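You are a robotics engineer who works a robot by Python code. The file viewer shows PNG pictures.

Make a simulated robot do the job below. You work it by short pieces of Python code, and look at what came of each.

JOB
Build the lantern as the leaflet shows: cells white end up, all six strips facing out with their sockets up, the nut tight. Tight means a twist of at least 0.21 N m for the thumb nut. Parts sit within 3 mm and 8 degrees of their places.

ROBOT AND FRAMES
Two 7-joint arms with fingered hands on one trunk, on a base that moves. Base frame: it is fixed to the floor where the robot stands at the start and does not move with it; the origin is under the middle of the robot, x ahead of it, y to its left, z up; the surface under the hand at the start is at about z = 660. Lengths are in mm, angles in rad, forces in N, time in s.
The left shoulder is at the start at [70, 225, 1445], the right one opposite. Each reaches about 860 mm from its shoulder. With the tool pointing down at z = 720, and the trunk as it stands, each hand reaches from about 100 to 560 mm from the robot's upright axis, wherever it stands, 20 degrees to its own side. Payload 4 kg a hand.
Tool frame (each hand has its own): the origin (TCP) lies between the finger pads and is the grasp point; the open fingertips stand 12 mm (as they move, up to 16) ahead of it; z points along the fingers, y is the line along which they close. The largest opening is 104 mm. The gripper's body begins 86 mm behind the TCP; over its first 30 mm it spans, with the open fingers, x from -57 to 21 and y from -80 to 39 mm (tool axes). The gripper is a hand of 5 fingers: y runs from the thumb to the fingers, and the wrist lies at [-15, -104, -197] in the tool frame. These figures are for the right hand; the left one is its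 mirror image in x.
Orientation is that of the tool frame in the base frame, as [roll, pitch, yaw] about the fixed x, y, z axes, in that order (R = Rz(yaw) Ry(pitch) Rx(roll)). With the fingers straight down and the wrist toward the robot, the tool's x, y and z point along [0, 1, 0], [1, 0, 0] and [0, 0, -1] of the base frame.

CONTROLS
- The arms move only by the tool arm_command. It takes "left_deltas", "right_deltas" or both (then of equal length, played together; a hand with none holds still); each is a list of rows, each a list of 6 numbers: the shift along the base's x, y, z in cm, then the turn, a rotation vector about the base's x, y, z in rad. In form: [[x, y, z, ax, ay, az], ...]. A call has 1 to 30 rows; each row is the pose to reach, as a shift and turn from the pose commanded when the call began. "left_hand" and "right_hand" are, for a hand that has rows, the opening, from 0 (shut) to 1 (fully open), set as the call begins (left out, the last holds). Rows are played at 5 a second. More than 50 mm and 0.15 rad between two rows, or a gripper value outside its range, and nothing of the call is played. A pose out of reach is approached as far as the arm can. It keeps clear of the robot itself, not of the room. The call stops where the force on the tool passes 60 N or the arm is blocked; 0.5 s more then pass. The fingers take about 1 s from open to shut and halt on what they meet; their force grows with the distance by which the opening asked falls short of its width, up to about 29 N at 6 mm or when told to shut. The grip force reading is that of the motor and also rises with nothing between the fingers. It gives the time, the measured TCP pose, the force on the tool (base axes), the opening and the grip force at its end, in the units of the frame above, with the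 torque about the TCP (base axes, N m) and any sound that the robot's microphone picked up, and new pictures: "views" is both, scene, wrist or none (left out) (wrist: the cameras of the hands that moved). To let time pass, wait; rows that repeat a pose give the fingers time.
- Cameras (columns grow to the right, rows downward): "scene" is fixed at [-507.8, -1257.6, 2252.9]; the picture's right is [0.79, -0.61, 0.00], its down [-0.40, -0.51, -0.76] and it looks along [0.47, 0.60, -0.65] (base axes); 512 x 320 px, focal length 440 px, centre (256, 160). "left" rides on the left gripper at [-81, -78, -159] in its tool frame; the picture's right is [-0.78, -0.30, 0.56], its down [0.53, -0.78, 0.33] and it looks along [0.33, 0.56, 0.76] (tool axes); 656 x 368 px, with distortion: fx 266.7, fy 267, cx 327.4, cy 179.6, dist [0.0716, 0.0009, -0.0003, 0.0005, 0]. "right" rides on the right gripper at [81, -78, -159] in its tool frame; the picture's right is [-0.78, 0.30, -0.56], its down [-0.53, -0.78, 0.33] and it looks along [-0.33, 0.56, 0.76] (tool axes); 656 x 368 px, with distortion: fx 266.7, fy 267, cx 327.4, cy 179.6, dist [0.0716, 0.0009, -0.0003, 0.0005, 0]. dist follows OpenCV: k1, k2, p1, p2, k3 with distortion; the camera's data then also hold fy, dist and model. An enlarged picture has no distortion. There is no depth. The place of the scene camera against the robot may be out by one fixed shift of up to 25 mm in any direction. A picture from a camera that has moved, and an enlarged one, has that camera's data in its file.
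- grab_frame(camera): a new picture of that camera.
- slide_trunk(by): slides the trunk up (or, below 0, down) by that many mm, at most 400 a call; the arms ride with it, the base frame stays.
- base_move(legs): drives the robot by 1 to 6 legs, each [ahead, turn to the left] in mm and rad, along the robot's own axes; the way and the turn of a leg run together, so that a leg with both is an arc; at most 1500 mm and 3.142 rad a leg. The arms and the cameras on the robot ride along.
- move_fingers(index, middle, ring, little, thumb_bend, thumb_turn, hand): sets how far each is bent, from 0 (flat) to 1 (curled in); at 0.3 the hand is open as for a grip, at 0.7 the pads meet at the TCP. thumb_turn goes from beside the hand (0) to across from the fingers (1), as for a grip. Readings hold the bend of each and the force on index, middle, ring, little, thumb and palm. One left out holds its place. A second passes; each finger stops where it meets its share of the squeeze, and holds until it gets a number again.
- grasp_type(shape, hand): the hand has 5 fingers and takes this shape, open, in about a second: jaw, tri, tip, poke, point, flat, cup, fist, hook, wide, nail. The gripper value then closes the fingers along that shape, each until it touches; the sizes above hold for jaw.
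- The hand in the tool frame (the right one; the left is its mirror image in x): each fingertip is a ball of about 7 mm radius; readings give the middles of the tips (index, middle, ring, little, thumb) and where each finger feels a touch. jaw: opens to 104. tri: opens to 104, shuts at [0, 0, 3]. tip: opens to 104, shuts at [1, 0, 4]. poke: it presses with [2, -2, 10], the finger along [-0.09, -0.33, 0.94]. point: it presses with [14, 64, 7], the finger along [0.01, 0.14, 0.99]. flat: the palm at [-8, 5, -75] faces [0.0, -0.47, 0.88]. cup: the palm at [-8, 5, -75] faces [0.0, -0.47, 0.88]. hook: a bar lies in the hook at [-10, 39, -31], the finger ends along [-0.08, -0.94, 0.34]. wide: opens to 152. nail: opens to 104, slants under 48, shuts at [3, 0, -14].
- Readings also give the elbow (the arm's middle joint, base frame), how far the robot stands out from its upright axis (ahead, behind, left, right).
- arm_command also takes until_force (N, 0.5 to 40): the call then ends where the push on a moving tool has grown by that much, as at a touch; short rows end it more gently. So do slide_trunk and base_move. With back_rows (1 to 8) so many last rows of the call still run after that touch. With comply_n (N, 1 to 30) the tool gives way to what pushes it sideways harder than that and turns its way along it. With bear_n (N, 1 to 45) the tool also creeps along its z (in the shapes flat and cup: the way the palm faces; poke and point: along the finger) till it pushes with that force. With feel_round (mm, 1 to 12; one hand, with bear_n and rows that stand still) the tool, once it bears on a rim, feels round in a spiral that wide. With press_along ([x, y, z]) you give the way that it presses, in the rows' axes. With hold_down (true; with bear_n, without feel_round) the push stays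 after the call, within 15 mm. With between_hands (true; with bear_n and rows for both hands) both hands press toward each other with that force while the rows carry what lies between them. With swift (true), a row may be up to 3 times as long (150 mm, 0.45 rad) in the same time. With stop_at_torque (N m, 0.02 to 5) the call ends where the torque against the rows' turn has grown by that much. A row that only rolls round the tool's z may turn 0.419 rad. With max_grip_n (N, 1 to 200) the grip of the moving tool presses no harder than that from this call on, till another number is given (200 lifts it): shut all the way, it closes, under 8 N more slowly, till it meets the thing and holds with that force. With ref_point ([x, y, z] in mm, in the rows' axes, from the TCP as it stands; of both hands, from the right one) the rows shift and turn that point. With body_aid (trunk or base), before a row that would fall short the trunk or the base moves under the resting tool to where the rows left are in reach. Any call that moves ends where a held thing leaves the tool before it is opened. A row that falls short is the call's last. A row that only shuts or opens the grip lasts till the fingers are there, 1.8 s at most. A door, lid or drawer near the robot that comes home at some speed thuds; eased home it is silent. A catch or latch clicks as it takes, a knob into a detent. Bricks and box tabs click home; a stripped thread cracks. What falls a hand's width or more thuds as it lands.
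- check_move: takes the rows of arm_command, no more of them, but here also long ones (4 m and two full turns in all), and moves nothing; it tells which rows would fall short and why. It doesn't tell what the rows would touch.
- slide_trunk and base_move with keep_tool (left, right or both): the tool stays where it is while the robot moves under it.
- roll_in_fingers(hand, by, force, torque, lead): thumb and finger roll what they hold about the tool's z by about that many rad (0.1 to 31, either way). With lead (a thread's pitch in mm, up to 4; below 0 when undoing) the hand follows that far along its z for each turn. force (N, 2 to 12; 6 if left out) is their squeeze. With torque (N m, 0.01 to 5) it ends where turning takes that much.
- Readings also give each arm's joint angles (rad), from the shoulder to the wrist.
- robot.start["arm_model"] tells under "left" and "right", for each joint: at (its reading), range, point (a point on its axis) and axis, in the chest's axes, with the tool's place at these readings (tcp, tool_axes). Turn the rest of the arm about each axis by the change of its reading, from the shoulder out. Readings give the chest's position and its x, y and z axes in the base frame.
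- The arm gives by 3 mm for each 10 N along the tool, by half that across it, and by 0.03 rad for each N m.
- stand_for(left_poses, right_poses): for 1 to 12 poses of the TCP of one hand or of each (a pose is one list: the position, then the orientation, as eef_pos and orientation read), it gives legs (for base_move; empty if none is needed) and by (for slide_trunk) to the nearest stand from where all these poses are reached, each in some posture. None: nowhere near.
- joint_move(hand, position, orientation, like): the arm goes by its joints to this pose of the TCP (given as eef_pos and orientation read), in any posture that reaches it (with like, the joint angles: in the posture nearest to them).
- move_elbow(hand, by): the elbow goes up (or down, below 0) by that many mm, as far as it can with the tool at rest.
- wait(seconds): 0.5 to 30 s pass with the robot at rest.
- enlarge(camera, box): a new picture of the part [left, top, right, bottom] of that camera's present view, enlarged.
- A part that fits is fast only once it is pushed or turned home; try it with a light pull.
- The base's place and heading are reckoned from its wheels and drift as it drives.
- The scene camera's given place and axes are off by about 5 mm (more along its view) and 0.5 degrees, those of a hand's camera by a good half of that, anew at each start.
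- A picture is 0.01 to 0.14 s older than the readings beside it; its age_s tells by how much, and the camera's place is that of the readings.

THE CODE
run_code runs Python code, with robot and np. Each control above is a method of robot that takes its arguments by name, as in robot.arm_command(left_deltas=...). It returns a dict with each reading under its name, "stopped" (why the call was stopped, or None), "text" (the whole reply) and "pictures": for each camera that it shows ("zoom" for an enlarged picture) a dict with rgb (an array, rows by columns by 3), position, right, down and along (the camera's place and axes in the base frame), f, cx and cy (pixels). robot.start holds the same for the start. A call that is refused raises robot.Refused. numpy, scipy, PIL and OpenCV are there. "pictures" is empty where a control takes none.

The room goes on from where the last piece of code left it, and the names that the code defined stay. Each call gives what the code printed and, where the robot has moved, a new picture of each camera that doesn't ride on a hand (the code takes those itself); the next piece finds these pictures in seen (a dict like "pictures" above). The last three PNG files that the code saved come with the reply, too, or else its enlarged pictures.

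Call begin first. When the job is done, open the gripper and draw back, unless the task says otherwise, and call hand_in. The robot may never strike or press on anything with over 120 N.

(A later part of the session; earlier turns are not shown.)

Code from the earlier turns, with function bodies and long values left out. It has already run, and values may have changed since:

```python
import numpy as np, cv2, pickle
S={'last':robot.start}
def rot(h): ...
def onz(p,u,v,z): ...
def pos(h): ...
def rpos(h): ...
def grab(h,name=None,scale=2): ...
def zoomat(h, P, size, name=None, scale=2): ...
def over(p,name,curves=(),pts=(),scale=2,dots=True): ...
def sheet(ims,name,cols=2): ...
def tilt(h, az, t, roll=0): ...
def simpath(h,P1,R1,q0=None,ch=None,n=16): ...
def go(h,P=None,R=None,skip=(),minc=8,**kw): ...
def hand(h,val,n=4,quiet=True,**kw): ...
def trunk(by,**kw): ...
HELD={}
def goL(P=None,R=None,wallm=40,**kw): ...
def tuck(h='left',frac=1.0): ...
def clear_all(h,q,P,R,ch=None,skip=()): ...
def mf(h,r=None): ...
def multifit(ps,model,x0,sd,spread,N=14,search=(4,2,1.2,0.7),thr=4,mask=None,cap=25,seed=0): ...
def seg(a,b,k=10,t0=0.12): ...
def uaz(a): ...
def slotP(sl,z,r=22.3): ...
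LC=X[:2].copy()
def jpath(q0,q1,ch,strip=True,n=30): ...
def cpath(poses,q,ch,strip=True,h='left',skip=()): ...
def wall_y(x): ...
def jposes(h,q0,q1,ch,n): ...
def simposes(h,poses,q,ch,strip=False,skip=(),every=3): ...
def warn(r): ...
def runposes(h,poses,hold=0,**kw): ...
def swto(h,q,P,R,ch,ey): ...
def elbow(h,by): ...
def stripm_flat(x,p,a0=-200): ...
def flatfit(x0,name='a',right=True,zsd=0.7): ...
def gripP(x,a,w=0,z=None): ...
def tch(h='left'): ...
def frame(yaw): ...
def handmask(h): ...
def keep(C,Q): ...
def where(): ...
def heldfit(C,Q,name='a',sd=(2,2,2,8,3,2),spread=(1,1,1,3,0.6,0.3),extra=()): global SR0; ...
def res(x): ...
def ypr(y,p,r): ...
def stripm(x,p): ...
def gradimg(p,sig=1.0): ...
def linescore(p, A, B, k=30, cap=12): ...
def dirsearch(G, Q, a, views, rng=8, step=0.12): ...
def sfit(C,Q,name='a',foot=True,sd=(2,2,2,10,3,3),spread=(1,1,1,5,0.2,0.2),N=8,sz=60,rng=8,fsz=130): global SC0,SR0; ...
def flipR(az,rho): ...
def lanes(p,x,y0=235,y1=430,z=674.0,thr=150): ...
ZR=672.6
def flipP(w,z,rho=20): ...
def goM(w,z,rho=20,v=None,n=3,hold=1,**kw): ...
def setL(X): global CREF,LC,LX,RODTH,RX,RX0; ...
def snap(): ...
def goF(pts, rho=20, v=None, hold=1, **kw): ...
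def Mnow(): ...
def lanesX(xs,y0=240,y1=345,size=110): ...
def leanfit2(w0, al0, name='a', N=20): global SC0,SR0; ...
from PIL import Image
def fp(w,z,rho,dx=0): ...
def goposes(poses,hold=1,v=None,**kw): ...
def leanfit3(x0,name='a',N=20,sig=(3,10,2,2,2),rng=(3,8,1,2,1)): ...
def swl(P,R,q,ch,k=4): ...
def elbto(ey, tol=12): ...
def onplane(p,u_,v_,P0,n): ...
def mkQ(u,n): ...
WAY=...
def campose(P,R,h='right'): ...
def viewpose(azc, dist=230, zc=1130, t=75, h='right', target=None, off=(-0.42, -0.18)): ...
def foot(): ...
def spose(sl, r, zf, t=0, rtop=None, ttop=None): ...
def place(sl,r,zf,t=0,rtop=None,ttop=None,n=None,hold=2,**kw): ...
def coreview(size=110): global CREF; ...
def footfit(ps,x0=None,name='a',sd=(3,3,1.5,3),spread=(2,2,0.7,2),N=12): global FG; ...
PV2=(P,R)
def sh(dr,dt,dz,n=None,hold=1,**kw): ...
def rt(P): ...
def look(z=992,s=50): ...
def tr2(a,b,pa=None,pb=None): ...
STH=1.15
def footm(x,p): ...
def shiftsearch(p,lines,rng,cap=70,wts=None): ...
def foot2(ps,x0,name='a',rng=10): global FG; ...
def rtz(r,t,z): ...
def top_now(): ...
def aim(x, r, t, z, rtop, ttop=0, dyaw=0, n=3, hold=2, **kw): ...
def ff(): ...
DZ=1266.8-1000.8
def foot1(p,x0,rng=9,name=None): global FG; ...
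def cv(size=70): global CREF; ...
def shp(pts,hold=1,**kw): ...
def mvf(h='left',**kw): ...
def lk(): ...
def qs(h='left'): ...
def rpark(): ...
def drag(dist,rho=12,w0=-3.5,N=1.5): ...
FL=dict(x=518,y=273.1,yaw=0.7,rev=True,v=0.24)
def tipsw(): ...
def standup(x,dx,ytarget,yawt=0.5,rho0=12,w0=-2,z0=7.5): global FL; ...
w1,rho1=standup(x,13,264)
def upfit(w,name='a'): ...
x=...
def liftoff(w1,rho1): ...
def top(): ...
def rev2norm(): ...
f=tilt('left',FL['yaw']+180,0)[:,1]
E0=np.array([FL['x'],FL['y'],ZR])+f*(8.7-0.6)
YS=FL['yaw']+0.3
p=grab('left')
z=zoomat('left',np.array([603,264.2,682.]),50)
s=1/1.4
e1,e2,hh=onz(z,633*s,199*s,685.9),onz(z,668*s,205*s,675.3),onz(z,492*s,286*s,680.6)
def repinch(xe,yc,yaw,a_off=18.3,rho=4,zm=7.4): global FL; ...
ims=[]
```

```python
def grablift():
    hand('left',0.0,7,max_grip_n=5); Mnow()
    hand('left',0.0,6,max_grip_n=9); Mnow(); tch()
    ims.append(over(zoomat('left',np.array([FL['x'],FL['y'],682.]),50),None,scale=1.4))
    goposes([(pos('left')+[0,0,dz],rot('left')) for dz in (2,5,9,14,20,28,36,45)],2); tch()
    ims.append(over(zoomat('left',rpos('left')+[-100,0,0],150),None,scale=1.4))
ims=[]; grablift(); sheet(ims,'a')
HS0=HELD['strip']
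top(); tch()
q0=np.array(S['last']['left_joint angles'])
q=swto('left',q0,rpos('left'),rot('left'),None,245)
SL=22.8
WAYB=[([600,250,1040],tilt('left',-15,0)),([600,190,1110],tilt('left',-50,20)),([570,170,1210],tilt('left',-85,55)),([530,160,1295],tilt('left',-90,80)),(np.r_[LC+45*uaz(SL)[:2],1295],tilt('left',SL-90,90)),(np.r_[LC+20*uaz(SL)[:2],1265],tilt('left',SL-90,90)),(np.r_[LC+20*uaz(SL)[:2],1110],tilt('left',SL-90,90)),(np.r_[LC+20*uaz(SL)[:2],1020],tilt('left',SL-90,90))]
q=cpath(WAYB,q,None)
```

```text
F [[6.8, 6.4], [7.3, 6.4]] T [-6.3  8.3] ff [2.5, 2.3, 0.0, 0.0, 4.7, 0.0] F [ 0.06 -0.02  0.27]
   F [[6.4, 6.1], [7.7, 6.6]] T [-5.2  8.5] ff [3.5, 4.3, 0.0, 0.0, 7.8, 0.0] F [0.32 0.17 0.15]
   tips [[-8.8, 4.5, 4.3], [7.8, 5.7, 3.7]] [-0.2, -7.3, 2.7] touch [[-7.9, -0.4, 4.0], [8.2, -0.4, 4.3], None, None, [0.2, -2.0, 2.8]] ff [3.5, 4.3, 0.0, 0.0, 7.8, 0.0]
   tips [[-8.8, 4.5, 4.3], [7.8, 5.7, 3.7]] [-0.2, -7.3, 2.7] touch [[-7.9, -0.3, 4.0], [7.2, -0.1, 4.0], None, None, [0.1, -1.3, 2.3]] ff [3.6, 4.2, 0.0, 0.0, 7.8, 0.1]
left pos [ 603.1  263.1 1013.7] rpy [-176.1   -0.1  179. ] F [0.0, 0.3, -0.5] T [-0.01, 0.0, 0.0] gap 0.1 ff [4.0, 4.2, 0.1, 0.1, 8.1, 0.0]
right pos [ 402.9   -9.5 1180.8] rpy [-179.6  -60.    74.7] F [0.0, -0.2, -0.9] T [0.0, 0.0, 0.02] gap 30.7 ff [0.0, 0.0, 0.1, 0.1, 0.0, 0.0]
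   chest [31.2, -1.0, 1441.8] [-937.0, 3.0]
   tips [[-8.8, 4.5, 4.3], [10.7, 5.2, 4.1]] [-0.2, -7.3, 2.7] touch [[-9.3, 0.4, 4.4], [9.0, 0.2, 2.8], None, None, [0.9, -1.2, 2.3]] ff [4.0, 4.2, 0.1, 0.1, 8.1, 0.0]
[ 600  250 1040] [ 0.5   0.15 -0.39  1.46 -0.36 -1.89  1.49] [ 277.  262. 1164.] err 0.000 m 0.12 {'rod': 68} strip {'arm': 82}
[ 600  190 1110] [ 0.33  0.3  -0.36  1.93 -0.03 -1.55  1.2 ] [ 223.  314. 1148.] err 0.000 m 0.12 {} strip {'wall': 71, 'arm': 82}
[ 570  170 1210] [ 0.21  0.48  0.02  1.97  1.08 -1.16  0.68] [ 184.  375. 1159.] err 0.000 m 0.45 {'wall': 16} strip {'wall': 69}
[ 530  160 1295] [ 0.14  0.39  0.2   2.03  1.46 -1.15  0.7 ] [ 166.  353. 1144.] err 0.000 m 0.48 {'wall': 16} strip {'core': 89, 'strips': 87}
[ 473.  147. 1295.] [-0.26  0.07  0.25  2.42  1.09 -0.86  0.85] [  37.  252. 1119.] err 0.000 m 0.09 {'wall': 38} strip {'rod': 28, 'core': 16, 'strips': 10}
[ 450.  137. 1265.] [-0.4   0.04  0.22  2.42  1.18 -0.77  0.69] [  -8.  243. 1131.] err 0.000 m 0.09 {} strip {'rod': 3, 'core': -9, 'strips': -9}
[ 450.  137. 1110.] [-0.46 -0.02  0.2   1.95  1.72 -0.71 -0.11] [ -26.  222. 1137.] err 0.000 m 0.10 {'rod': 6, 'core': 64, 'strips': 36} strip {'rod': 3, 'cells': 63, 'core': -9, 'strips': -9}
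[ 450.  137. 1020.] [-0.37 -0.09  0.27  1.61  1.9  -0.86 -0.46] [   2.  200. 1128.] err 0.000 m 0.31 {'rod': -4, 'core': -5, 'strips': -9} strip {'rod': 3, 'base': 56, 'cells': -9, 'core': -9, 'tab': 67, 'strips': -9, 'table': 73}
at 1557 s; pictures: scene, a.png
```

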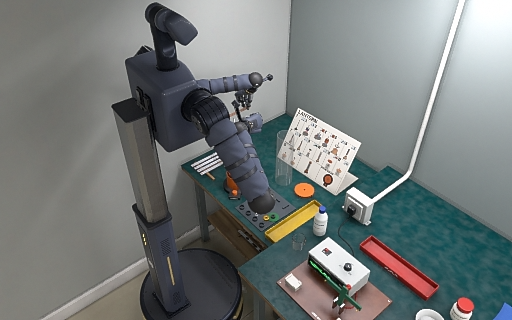

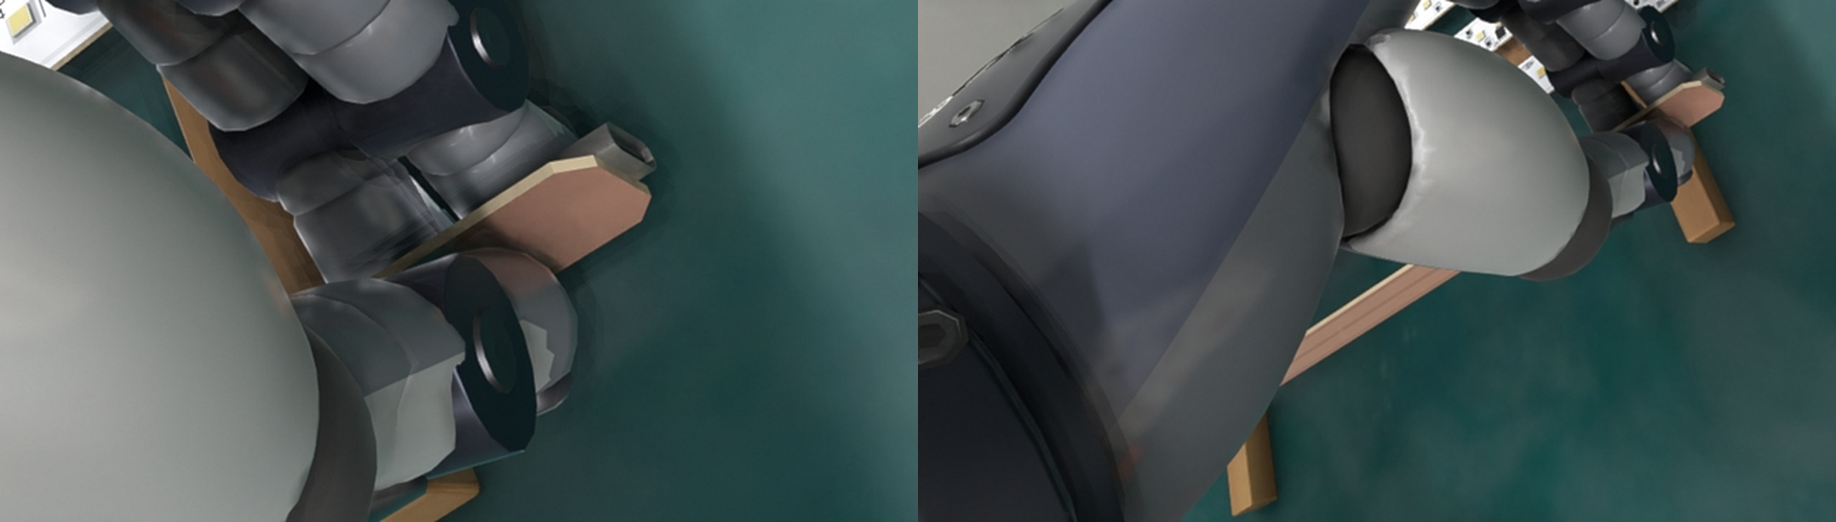

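```python
qr=np.array(S['last']['right_joint angles'])
def tryview(azc,dist,zc,t,off,q0):
    P,R,i=viewpose(azc,dist,zc,t,off=off); sp=simpath('right',P,R,q0,None,12); q,e=sp[-1][0],sp[-1][1]
    cl=clear_all('right',q,P,R); k=min(cl,key=cl.get); return P,R,i,q,e,k,cl[k]
for azc in (297,310,322):
    for dist,zc,t in ((240,1140,75),(200,1130,70),(260,1170,75),(220,1170,60)):
        for off in ((-0.4,0.2),(-0.7,0.0)):
            P,R,i,q,e,k,c=tryview(azc,dist,zc,t,off,qr)
            if e<0.01: print(azc,dist,zc,t,off,np.round(i,2),P.round(),'r %.0f'%np.linalg.norm(P[:2]-LC),np.round(q,2),k,round(c))
```

```text
297 240 1140 75 (-0.4, 0.2) [493.    -0.27   0.28] [ 507.   66. 1021.] r 99 [ 1.08  0.18 -2.13  0.77  0.39  1.    2.17] tube 30
297 240 1140 75 (-0.7, 0.0) [493.    -0.27   0.28] [ 507.   66. 1021.] r 99 [ 1.08  0.18 -2.13  0.77  0.39  1.    2.17] tube 30
297 200 1130 70 (-0.4, 0.2) [493.    -0.31   0.27] [ 496.   93. 1000.] r 74 [ 1.07  0.13 -2.16  0.8   0.41  0.88  2.1 ] tube 30
297 200 1130 70 (-0.7, 0.0) [493.    -0.31   0.27] [ 496.   93. 1000.] r 74 [ 1.07  0.13 -2.16  0.8   0.41  0.88  2.1 ] tube 30
297 260 1170 75 (-0.4, 0.2) [493.    -0.22   0.31] [ 516.   48. 1051.] r 117 [ 1.17  0.25 -2.19  0.89  0.44  0.99  2.16] tube 54
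297 260 1170 75 (-0.7, 0.0) [493.    -0.22   0.31] [ 516.   48. 1051.] r 117 [ 1.17  0.25 -2.19  0.89  0.44  0.99  2.16] tube 54
297 220 1170 60 (-0.4, 0.2) [495.    -0.39   0.22] [ 518.   57. 1020.] r 112 [ 1.29  0.17 -2.39  0.97  0.57  0.81  1.99] tube 45
297 220 1170 60 (-0.7, 0.0) [493.    -0.41   0.24] [ 522.   58. 1020.] r 116 [ 1.29  0.19 -2.37  0.99  0.57  0.77  1.98] tube 45
310 220 1170 60 (-0.4, 0.2) [508.    -0.39   0.22] [ 532.   78. 1020.] r 112 [ 1.14 -0.11 -2.55  0.33  0.5   1.26  2.19] tube 43
310 220 1170 60 (-0.7, 0.0) [506.    -0.41   0.24] [ 536.   80. 1020.] r 116 [ 1.16 -0.09 -2.55  0.39  0.53  1.21  2.17] tube 43
at 1557 s; pictures: none, as the robot has not moved
```

```python
P,R,i=viewpose(297,260,1165,75,off=(-0.4,0.2)); PV3=(P,R)
go('right',PV2[0]+[0,-10,40],PV2[1],quiet=True); go('right',*PV3)
def swingup():
    elbto(245); 
    for P,R in WAY[:2]: goL(P,R,quiet=True)
    tuck('left'); goL(*WAY[2],quiet=True); tuck('left'); qs(); tch()
swingup()
goL(*WAYB[3],quiet=True); tuck('left'); qs()
goL(np.r_[LC+45*uaz(SL)[:2],1290],tilt('left',SL-90+4,90),quiet=True); qs(); tch()
p=grab('right'); Image.fromarray(p['rgb']).resize((1312,736)).save('b.png')
```

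```text
right pos [ 516.    47.1 1045.3] rpy [-178.9  -75.1  132.2] F [0.4, -0.4, 1.1] T [-0.01, 0.0, -0.01] gap 30.7 ff [0.0, 0.1, 0.1, 0.0, 0.0, 0.1]
    elbow [378.4, -301.5, 1285.8] pred [ 381. -301. 1285.] q [ 1.09  0.27 -2.    0.86  0.22  0.99  2.26] {}
   elbow [ 310.9  317.6 1204.5] -> [ 289.  247. 1169.] by -33
   now [289.7, 258.9, 1174.3] [600.0, 270.0, 327.0, 375.0]
   elbow [ 289.7  258.9 1174.3] -> [ 289.  245. 1171.] by -2
    tuck [ 226.  327. 1152.] -> [ 206.1  242.  1126.5] tcp off [-1.3  0.4  0.8]
    tuck [ 193.  322. 1139.] -> [ 200.6  291.7 1135.4] tcp off [ 0.2 -0.3  1. ]
     [200.6, 291.7, 1135.4] [0.243, 0.204, 0.204, 1.974, 0.934, -1.408, 0.525] out 392.0
   tips [[-7.5, 4.5, 2.8], [8.7, 3.3, 4.4]] [0.8, -8.6, 2.6] touch [[-8.0, -0.3, 3.3], [8.5, 0.6, 3.5], None, None, [1.8, -2.6, 3.3]] ff [3.9, 4.4, 0.0, 0.1, 8.3, 0.0]
    tuck [ 182.  297. 1130.] -> [ 183.4  297.3 1128.8] tcp off [0.9 1.2 0.2]
     [183.4, 297.3, 1128.8] [0.19, 0.211, 0.312, 2.028, 1.361, -1.337, 0.67] out 423.0
     [21.1, 263.3, 1124.0] [-0.318, 0.115, 0.178, 2.442, 0.96, -0.723, 0.944] out 341.0
   tips [[-7.5, 4.5, 2.8], [9.1, 4.2, 2.6]] [0.8, -8.6, 2.6] touch [[-8.1, 0.4, 2.2], [9.3, -0.1, 2.8], None, None, [1.3, -2.0, 2.7]] ff [3.8, 4.4, 0.0, 0.0, 8.1, 0.0]
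at 1571 s; pictures: scene, b.png
```

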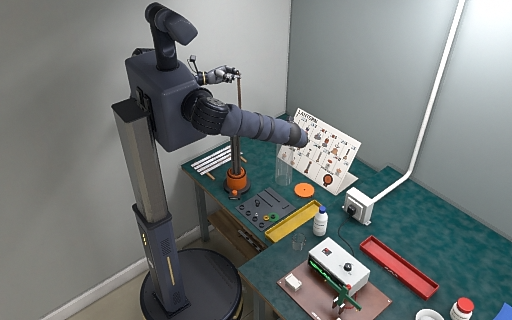

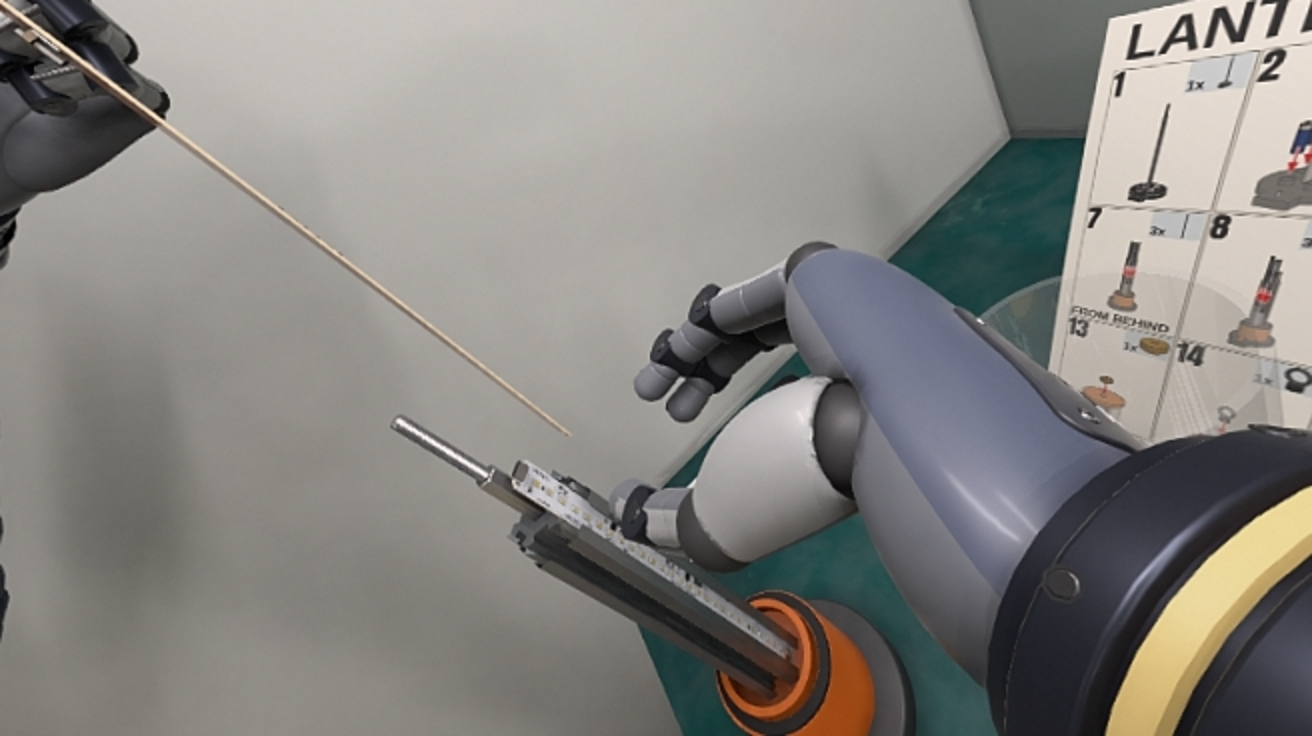

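```python
F=rt(onz(p,570/2,436/2,top_now()[2]-DZ)); print(F,rt(top_now()))
x=np.r_[F[0],F[1]+8,F[2],0]
aim(x,30,0,1012,26,0,0); ff()
p1=cv(80)
P,R,i=viewpose(258,250,1165,75,off=(-0.4,0.2)); PV4=(P,R)
go('right',*PV4,quiet=True); p2=cv(80); ff()
x=foot2([p1,p2],[30,0,1012],rng=12); print('DZ',top_now()[2]-x[2])
```

```text
[  38.8  -16.1 1024. ] [  46.6   -3.7 1290. ]
    ff [3.8, 4.4, 0.0, 0.1, 8.2, 0.0] F [-0.22  0.1   0.1 ] top [  25.9    0.  1278. ]
    ff [3.9, 4.4, 0.0, 0.0, 8.2, 0.0] F [-0.1 -0.4  0. ] top [  25.8    0.  1278. ]
   coarse [  29.7   -0.5 1012.2    0. ]
   edgefit [  29.84   -0.56 1011.81   -2.85] inl [20, 23, 19, 14, 0, 17, 18, 4, 3, 0]
   FOOT r,t,z,yaw [  29.8   -0.6 1011.8   -2.9] TCP [  24.4    4.4 1278.3]
DZ 266.21505676544314
at 1574 s; pictures: scene, a.png
```

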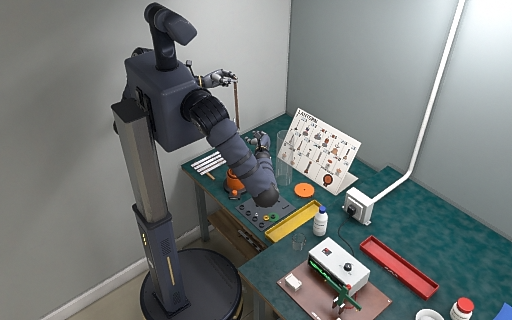

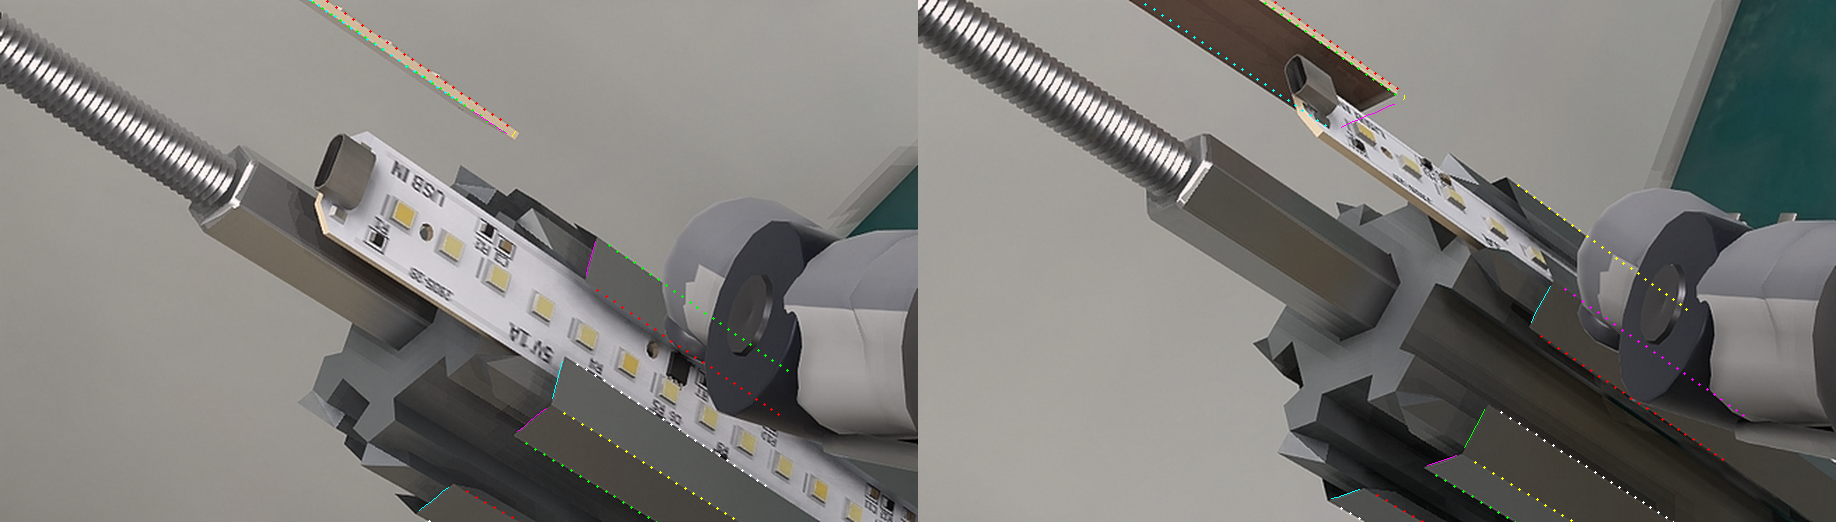

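```python
x=multifit([p1,p2],footm,x,(1,1,1,5),(0.3,0.3,0.3,4),N=12,search=(1.2,0.5),thr=8,cap=60); print(x.round(1))
sheet([over(p,None,footm(x,p),scale=1.4) for p in (p1,p2)],'b')
DZ=top_now()[2]-x[2]; yaw=x[3]
go('right',*PV3,quiet=True); ims=[]
x=foot1(cv(80),x[:2],rng=8)
aim(x,24.5,0,1001.8,26,0,-yaw,n=3,hold=1); x=foot1(cv(80),[24.5,0],rng=6)
sheet(ims,'a')
```

```text
scores [7098, 7093, 7068, 7061, 7045, 7030]
   edgefit [  29.91    0.8  1011.81   -2.92] inl [21, 23, 19, 14, 0, 17, 2, 20, 6, 0]
[  29.9    0.8 1011.8   -2.9]
   foot [  23.9    0.9 1011.8   -2.3] score 510 top [  25.8    0.  1278. ] [4.1, 4.4, 0.0, 0.0, 8.3, 0.0]
   foot [  24.   -13.9 1001.7   -2.2] score 601 top [  25.9    0.1 1268. ] [4.0, 4.4, 0.0, 0.0, 8.3, 0.0]
at 1577 s; pictures: scene, b.png, a.png
```

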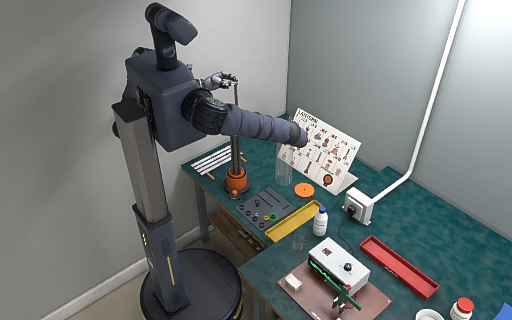

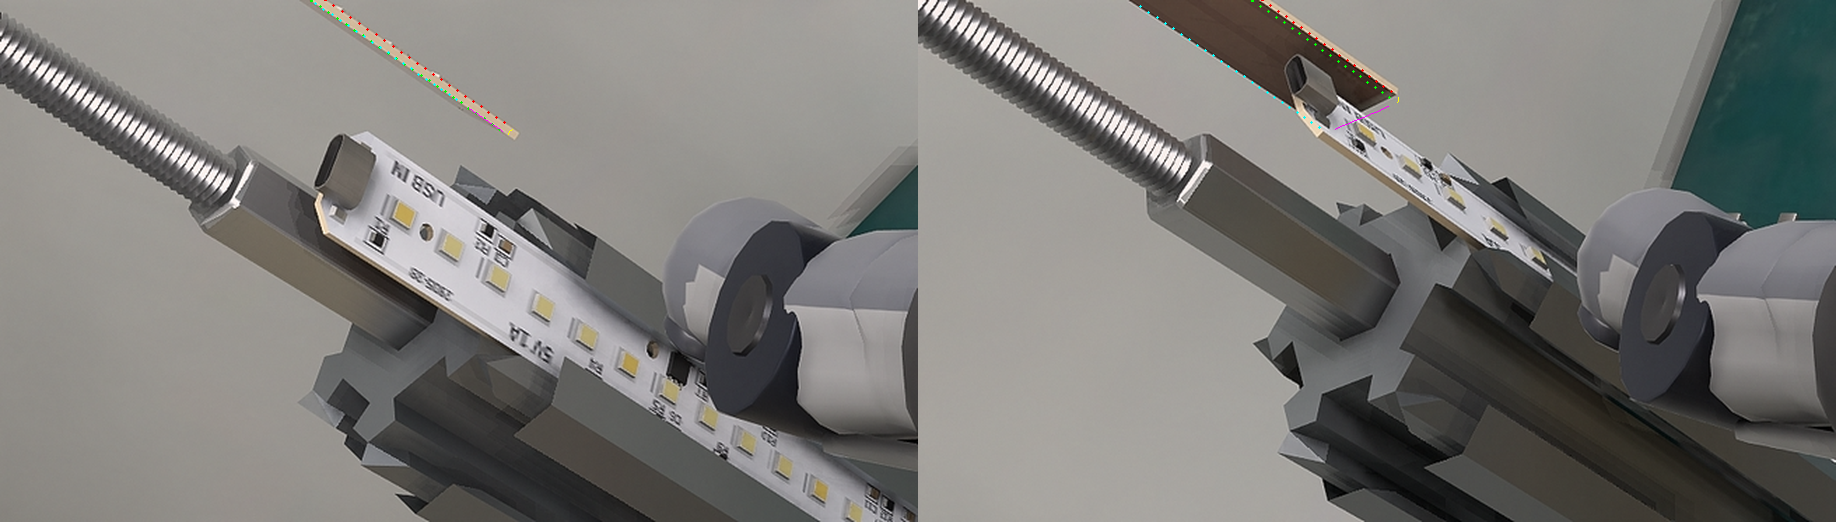

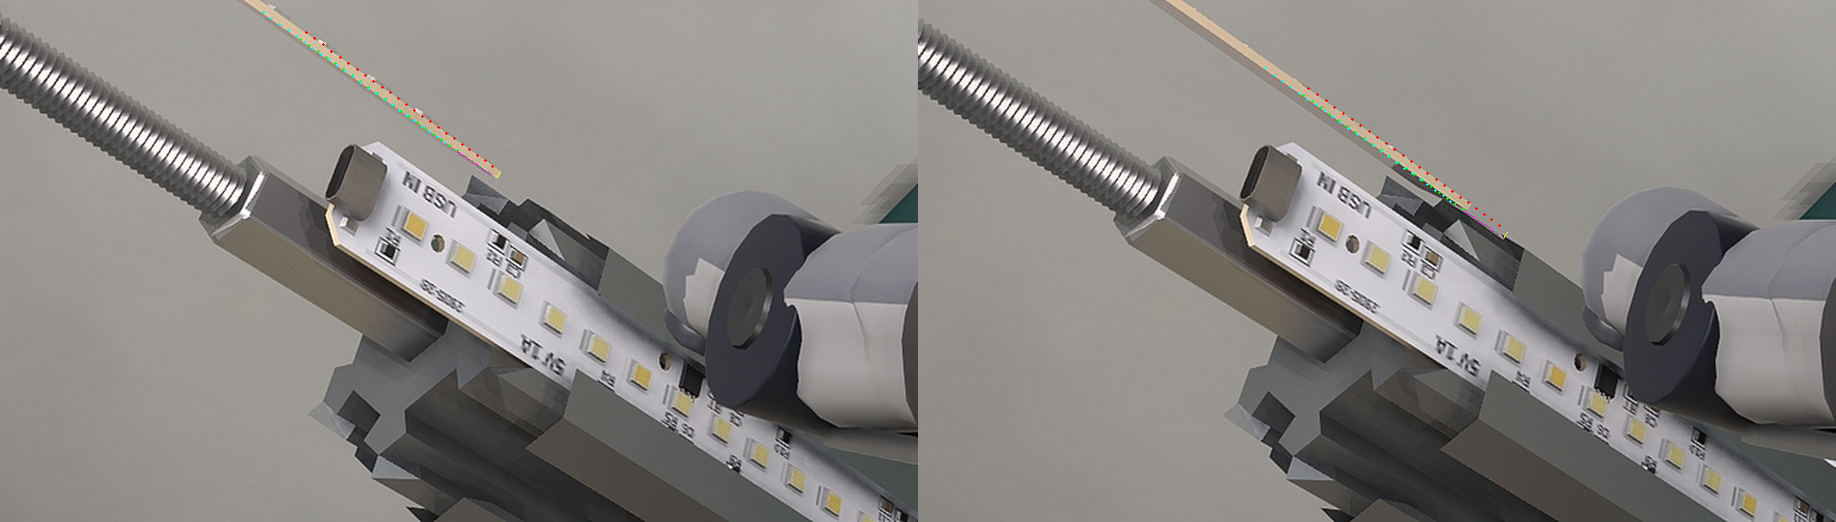

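```python
p=cv(50); 
ims=[over(p,None,scale=1.4)]
p80=cv(80)
zf=top_now()[2]-DZ
print(rt(onz(p80,(1469-918)/1.4,205/1.4,zf)), rt(p80['position']))
sheet(ims,'a')
```

```text
[  24.1   -8.6 1001.7] [  12.7 -262.4 1166.2]
at 1577 s; pictures: a.png
```

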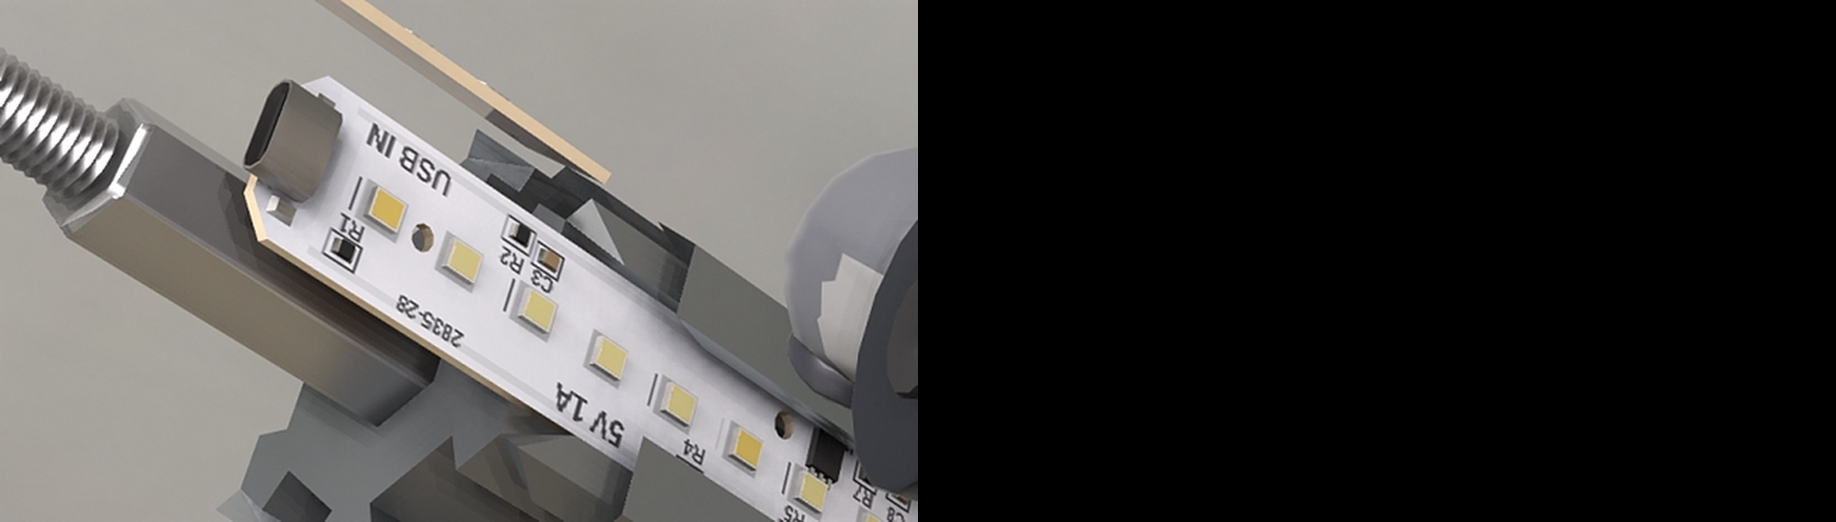

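```python
x=np.array([23.8,-0.6,zf,2.4]); aim(x,18.3,0,1001.8,24,0,-2.4,n=2,hold=1); ff()
p=cv(50)
def slotm(r=19.7): return [seg(rtz(r,-8,1004),rtz(r,-8,1050),20,0.0),seg(rtz(r-STH,-8,1004),rtz(r-STH,-8,1050),20,0.0)]
sheet([over(p,None,slotm(),scale=1.4)],'a')
```

```text
ff [3.8, 4.7, 0.1, 0.0, 8.4, 0.1] F [-0.4 -0.3  0. ] top [  23.9    0.1 1268.1]
at 1578 s; pictures: scene, a.png
```

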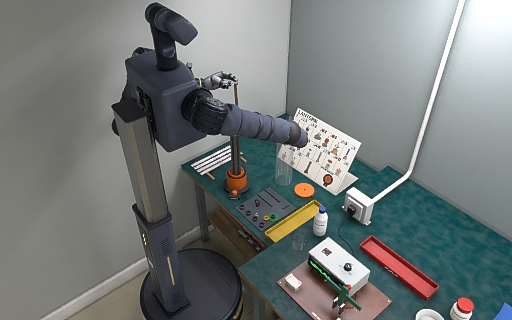

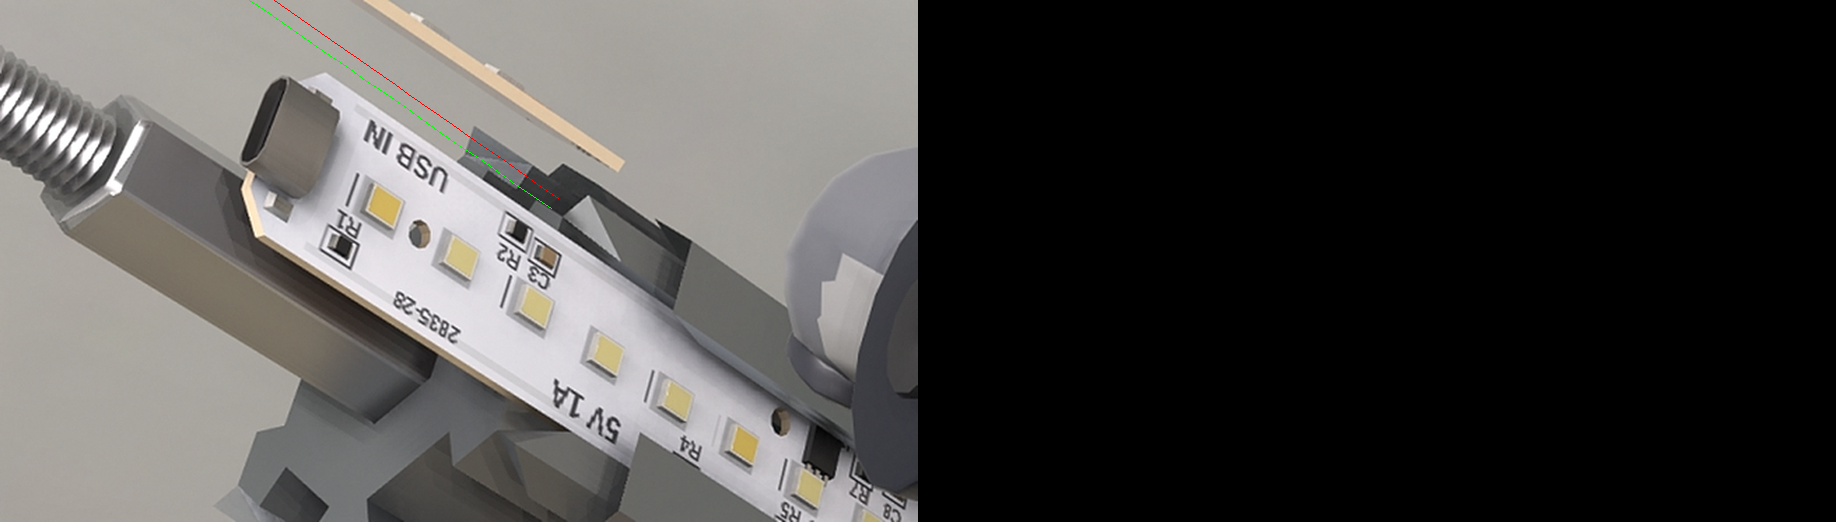

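```python
def pick(p,u_,v_,side=-1):
    F=rt(onz(p,u_/1.4,v_/1.4,top_now()[2]-DZ)); x=np.array([F[0],F[1]-8*side,F[2],0]); print('   foot',x); return x
x=pick(p,625,164)
aim(x,18.3,0,1001.8,24,0,0,n=2,hold=1); ff()
p=cv(50); sheet([over(p,None,slotm(),scale=1.4)],'a')
```

```text
foot [  25.7   -3.  1001.9    0. ]
    ff [3.6, 4.8, 0.0, 0.1, 8.3, 0.0] F [0.4 0.5 0.4] top [  24.    -0.  1267.9]
at 1579 s; pictures: scene, a.png
```

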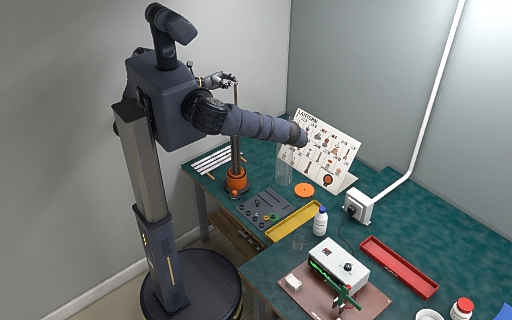

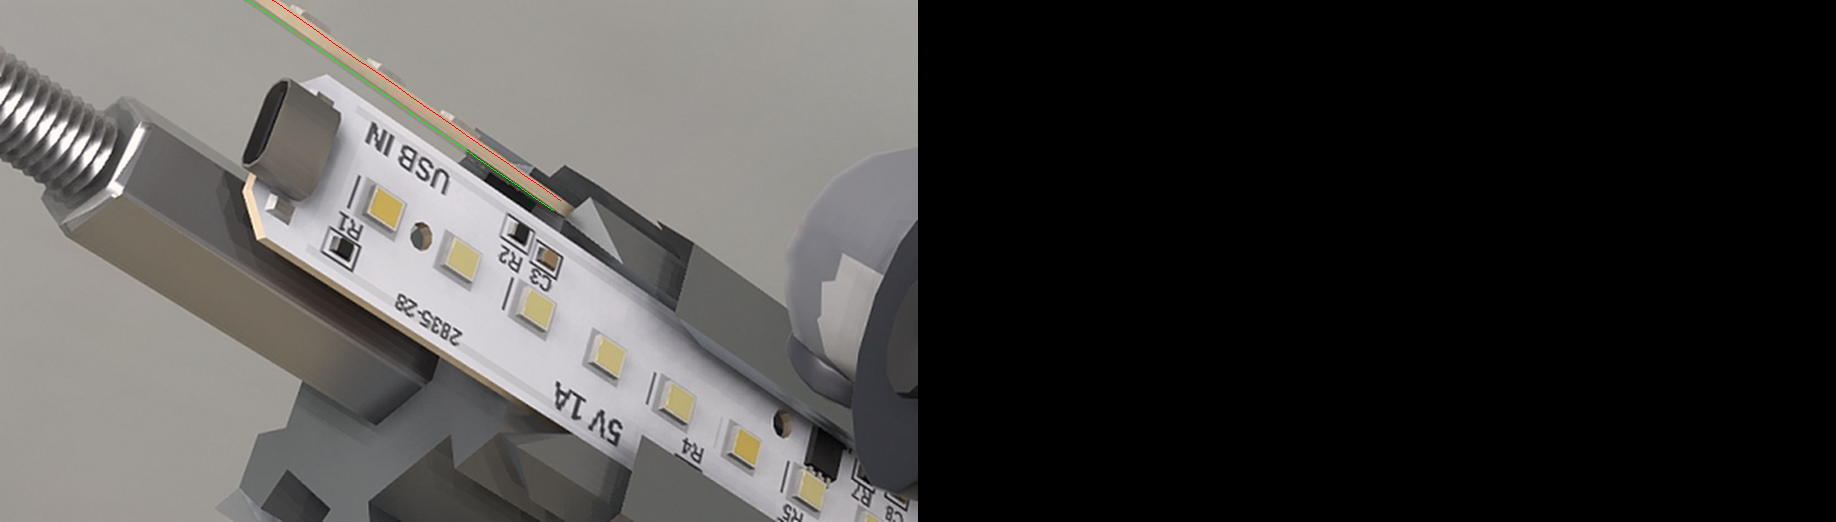

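```python
shp([(-1.5,0,-3),(-2.3,0,-7),(-3,0,-11),(-3.3,0,-15),(-3.3,0,-20),(-3.3,0,-25)],until_force=3.0); ff()
p=cv(60); sheet([over(p,None,slotm(),scale=1.4)],'a')
```

```text
ff [3.8, 5.1, 0.0, 0.0, 8.7, 0.1] F [ 0.2 -0.4 -0.4] top [  20.5    0.  1242.8]
at 1581 s; pictures: scene, a.png
```

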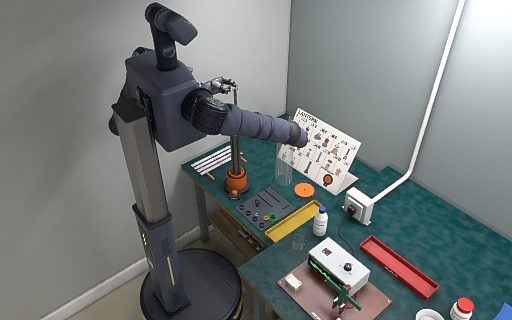

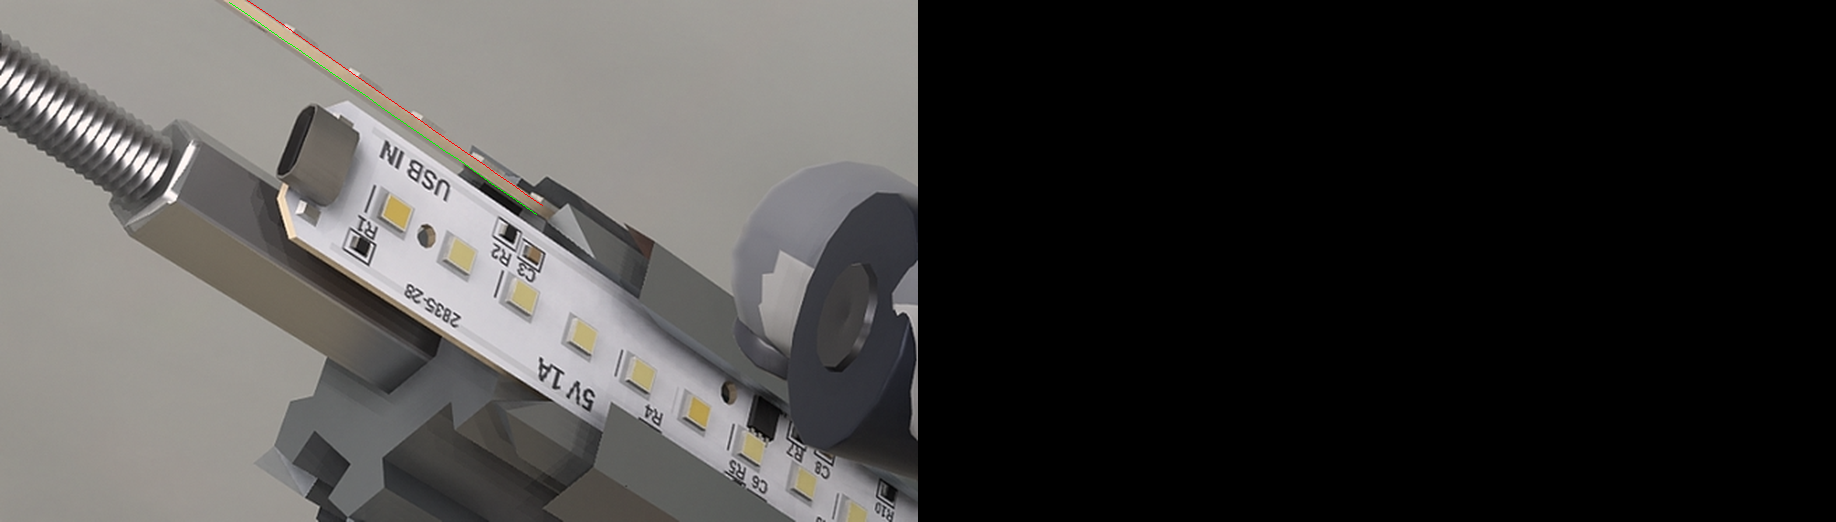

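```python
def frt():
    F=mf('left'); return np.array([F@uaz(SL),F@uaz(SL+90),F[2]])
def feed(zend=1112):
    while pos('left')[2]>zend+1:
        dz=max(zend-pos('left')[2],-45); r=sh(0,0,dz,n=max(2,int(-dz/5)),hold=4,until_force=2.5); f=frt(); print('   z',rt(top_now()),'f',f.round(2),S['last']['left_finger forces'])
        if np.abs(f[:2]).max()>0.6: sh(*np.clip(f[:2]*0.5,-1.5,1.5),0,n=1,hold=3); print('     eased',frt().round(2))
        elif r.get('stopped'): return False
    return True
print(feed())
ims=[]; 
def lk(z=1050,s=150): ims.append(over(zoomat('right',rtz(12,0,z),s),None,scale=1.4))
lk(1085); sheet(ims,'a')
```

```text
z [  20.4    0.1 1198. ] f [-0.05  0.    0.01] [3.7, 5.0, 0.1, 0.1, 8.7, 0.1]
STOPPED stopped in row 7 (left hand): the force on the tool changed by as much as was asked; the commanded pose now lies on the row's line, as far along as the tool got
   !! the left forearm leant on something, up to 48 N
   z [  20.4   -3.3 1173.8] f [-0.97 -0.24 -0.5 ] [3.2, 3.8, 0.0, 0.0, 7.0, 0.1]
   !! the left forearm leant on something, up to 37 N
     eased [ 0.44  0.4  -0.02]
STOPPED stopped in row 2 (left hand): the arm was blocked (forearm on something outside); the commanded pose is now the measured one
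   !! the left forearm leant on something, up to 61 N
   z [  15.2   -8.4 1174. ] f [ 2.75 -0.18 -1.2 ] [3.6, 5.0, 0.1, 0.0, 6.1, 0.1]
   !! the left forearm leant on something, up to 38 N
     eased [ 1.65  0.46 -1.27]
STOPPED stopped in row 2 (left hand): the arm was blocked (forearm on something outside); the commanded pose is now the measured one
   !! the left forearm leant on something, up to 66 N
   z [  16.1   -8.3 1174.3] f [ 4.12  2.06 -1.9 ] [3.4, 6.5, 0.1, 0.0, 6.1, 0.0]
   !! the left forearm leant on something, up to 52 N
     eased [ 0.3   0.11 -0.67]
STOPPED stopped in row 2 (left hand): the arm was blocked (forearm on something outside); the commanded pose is now the measured one
   !! the left forearm leant on something, up to 61 N
   z [  18.1   -8.3 1173.8] f [ 0.78  2.38 -2.1 ] [2.9, 5.3, 0.1, 0.0, 8.1, 0.0]
   !! the left forearm leant on something, up to 48 N
     eased [ 0.29 -0.11 -0.07]
STOPPED stopped in row 3 (left hand): the arm was blocked (forearm on something outside); the commanded pose is now the measured one
   !! the left forearm leant on something, up to 62 N
   z [  19.2   -8.  1171. ] f [0.97 1.54 0.3 ] [2.8, 5.0, 0.0, 0.0, 7.7, 0.1]
   !! the left forearm leant on something, up to 51 N
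     eased [ 0.19  0.02 -0.52]
STOPPED stopped in row 2 (left hand): the arm was blocked (forearm on something outside); the commanded pose is now the measured one
   !! the left forearm leant on something, up to 63 N
   z [  20.7   -8.7 1171. ] f [-0.03  0.45  0.3 ] [2.9, 4.6, 0.0, 0.0, 7.2, 0.0]
False
at 1595 s; hardest press of base, trunk or arm so far: 64 N; pictures: scene, a.png
```

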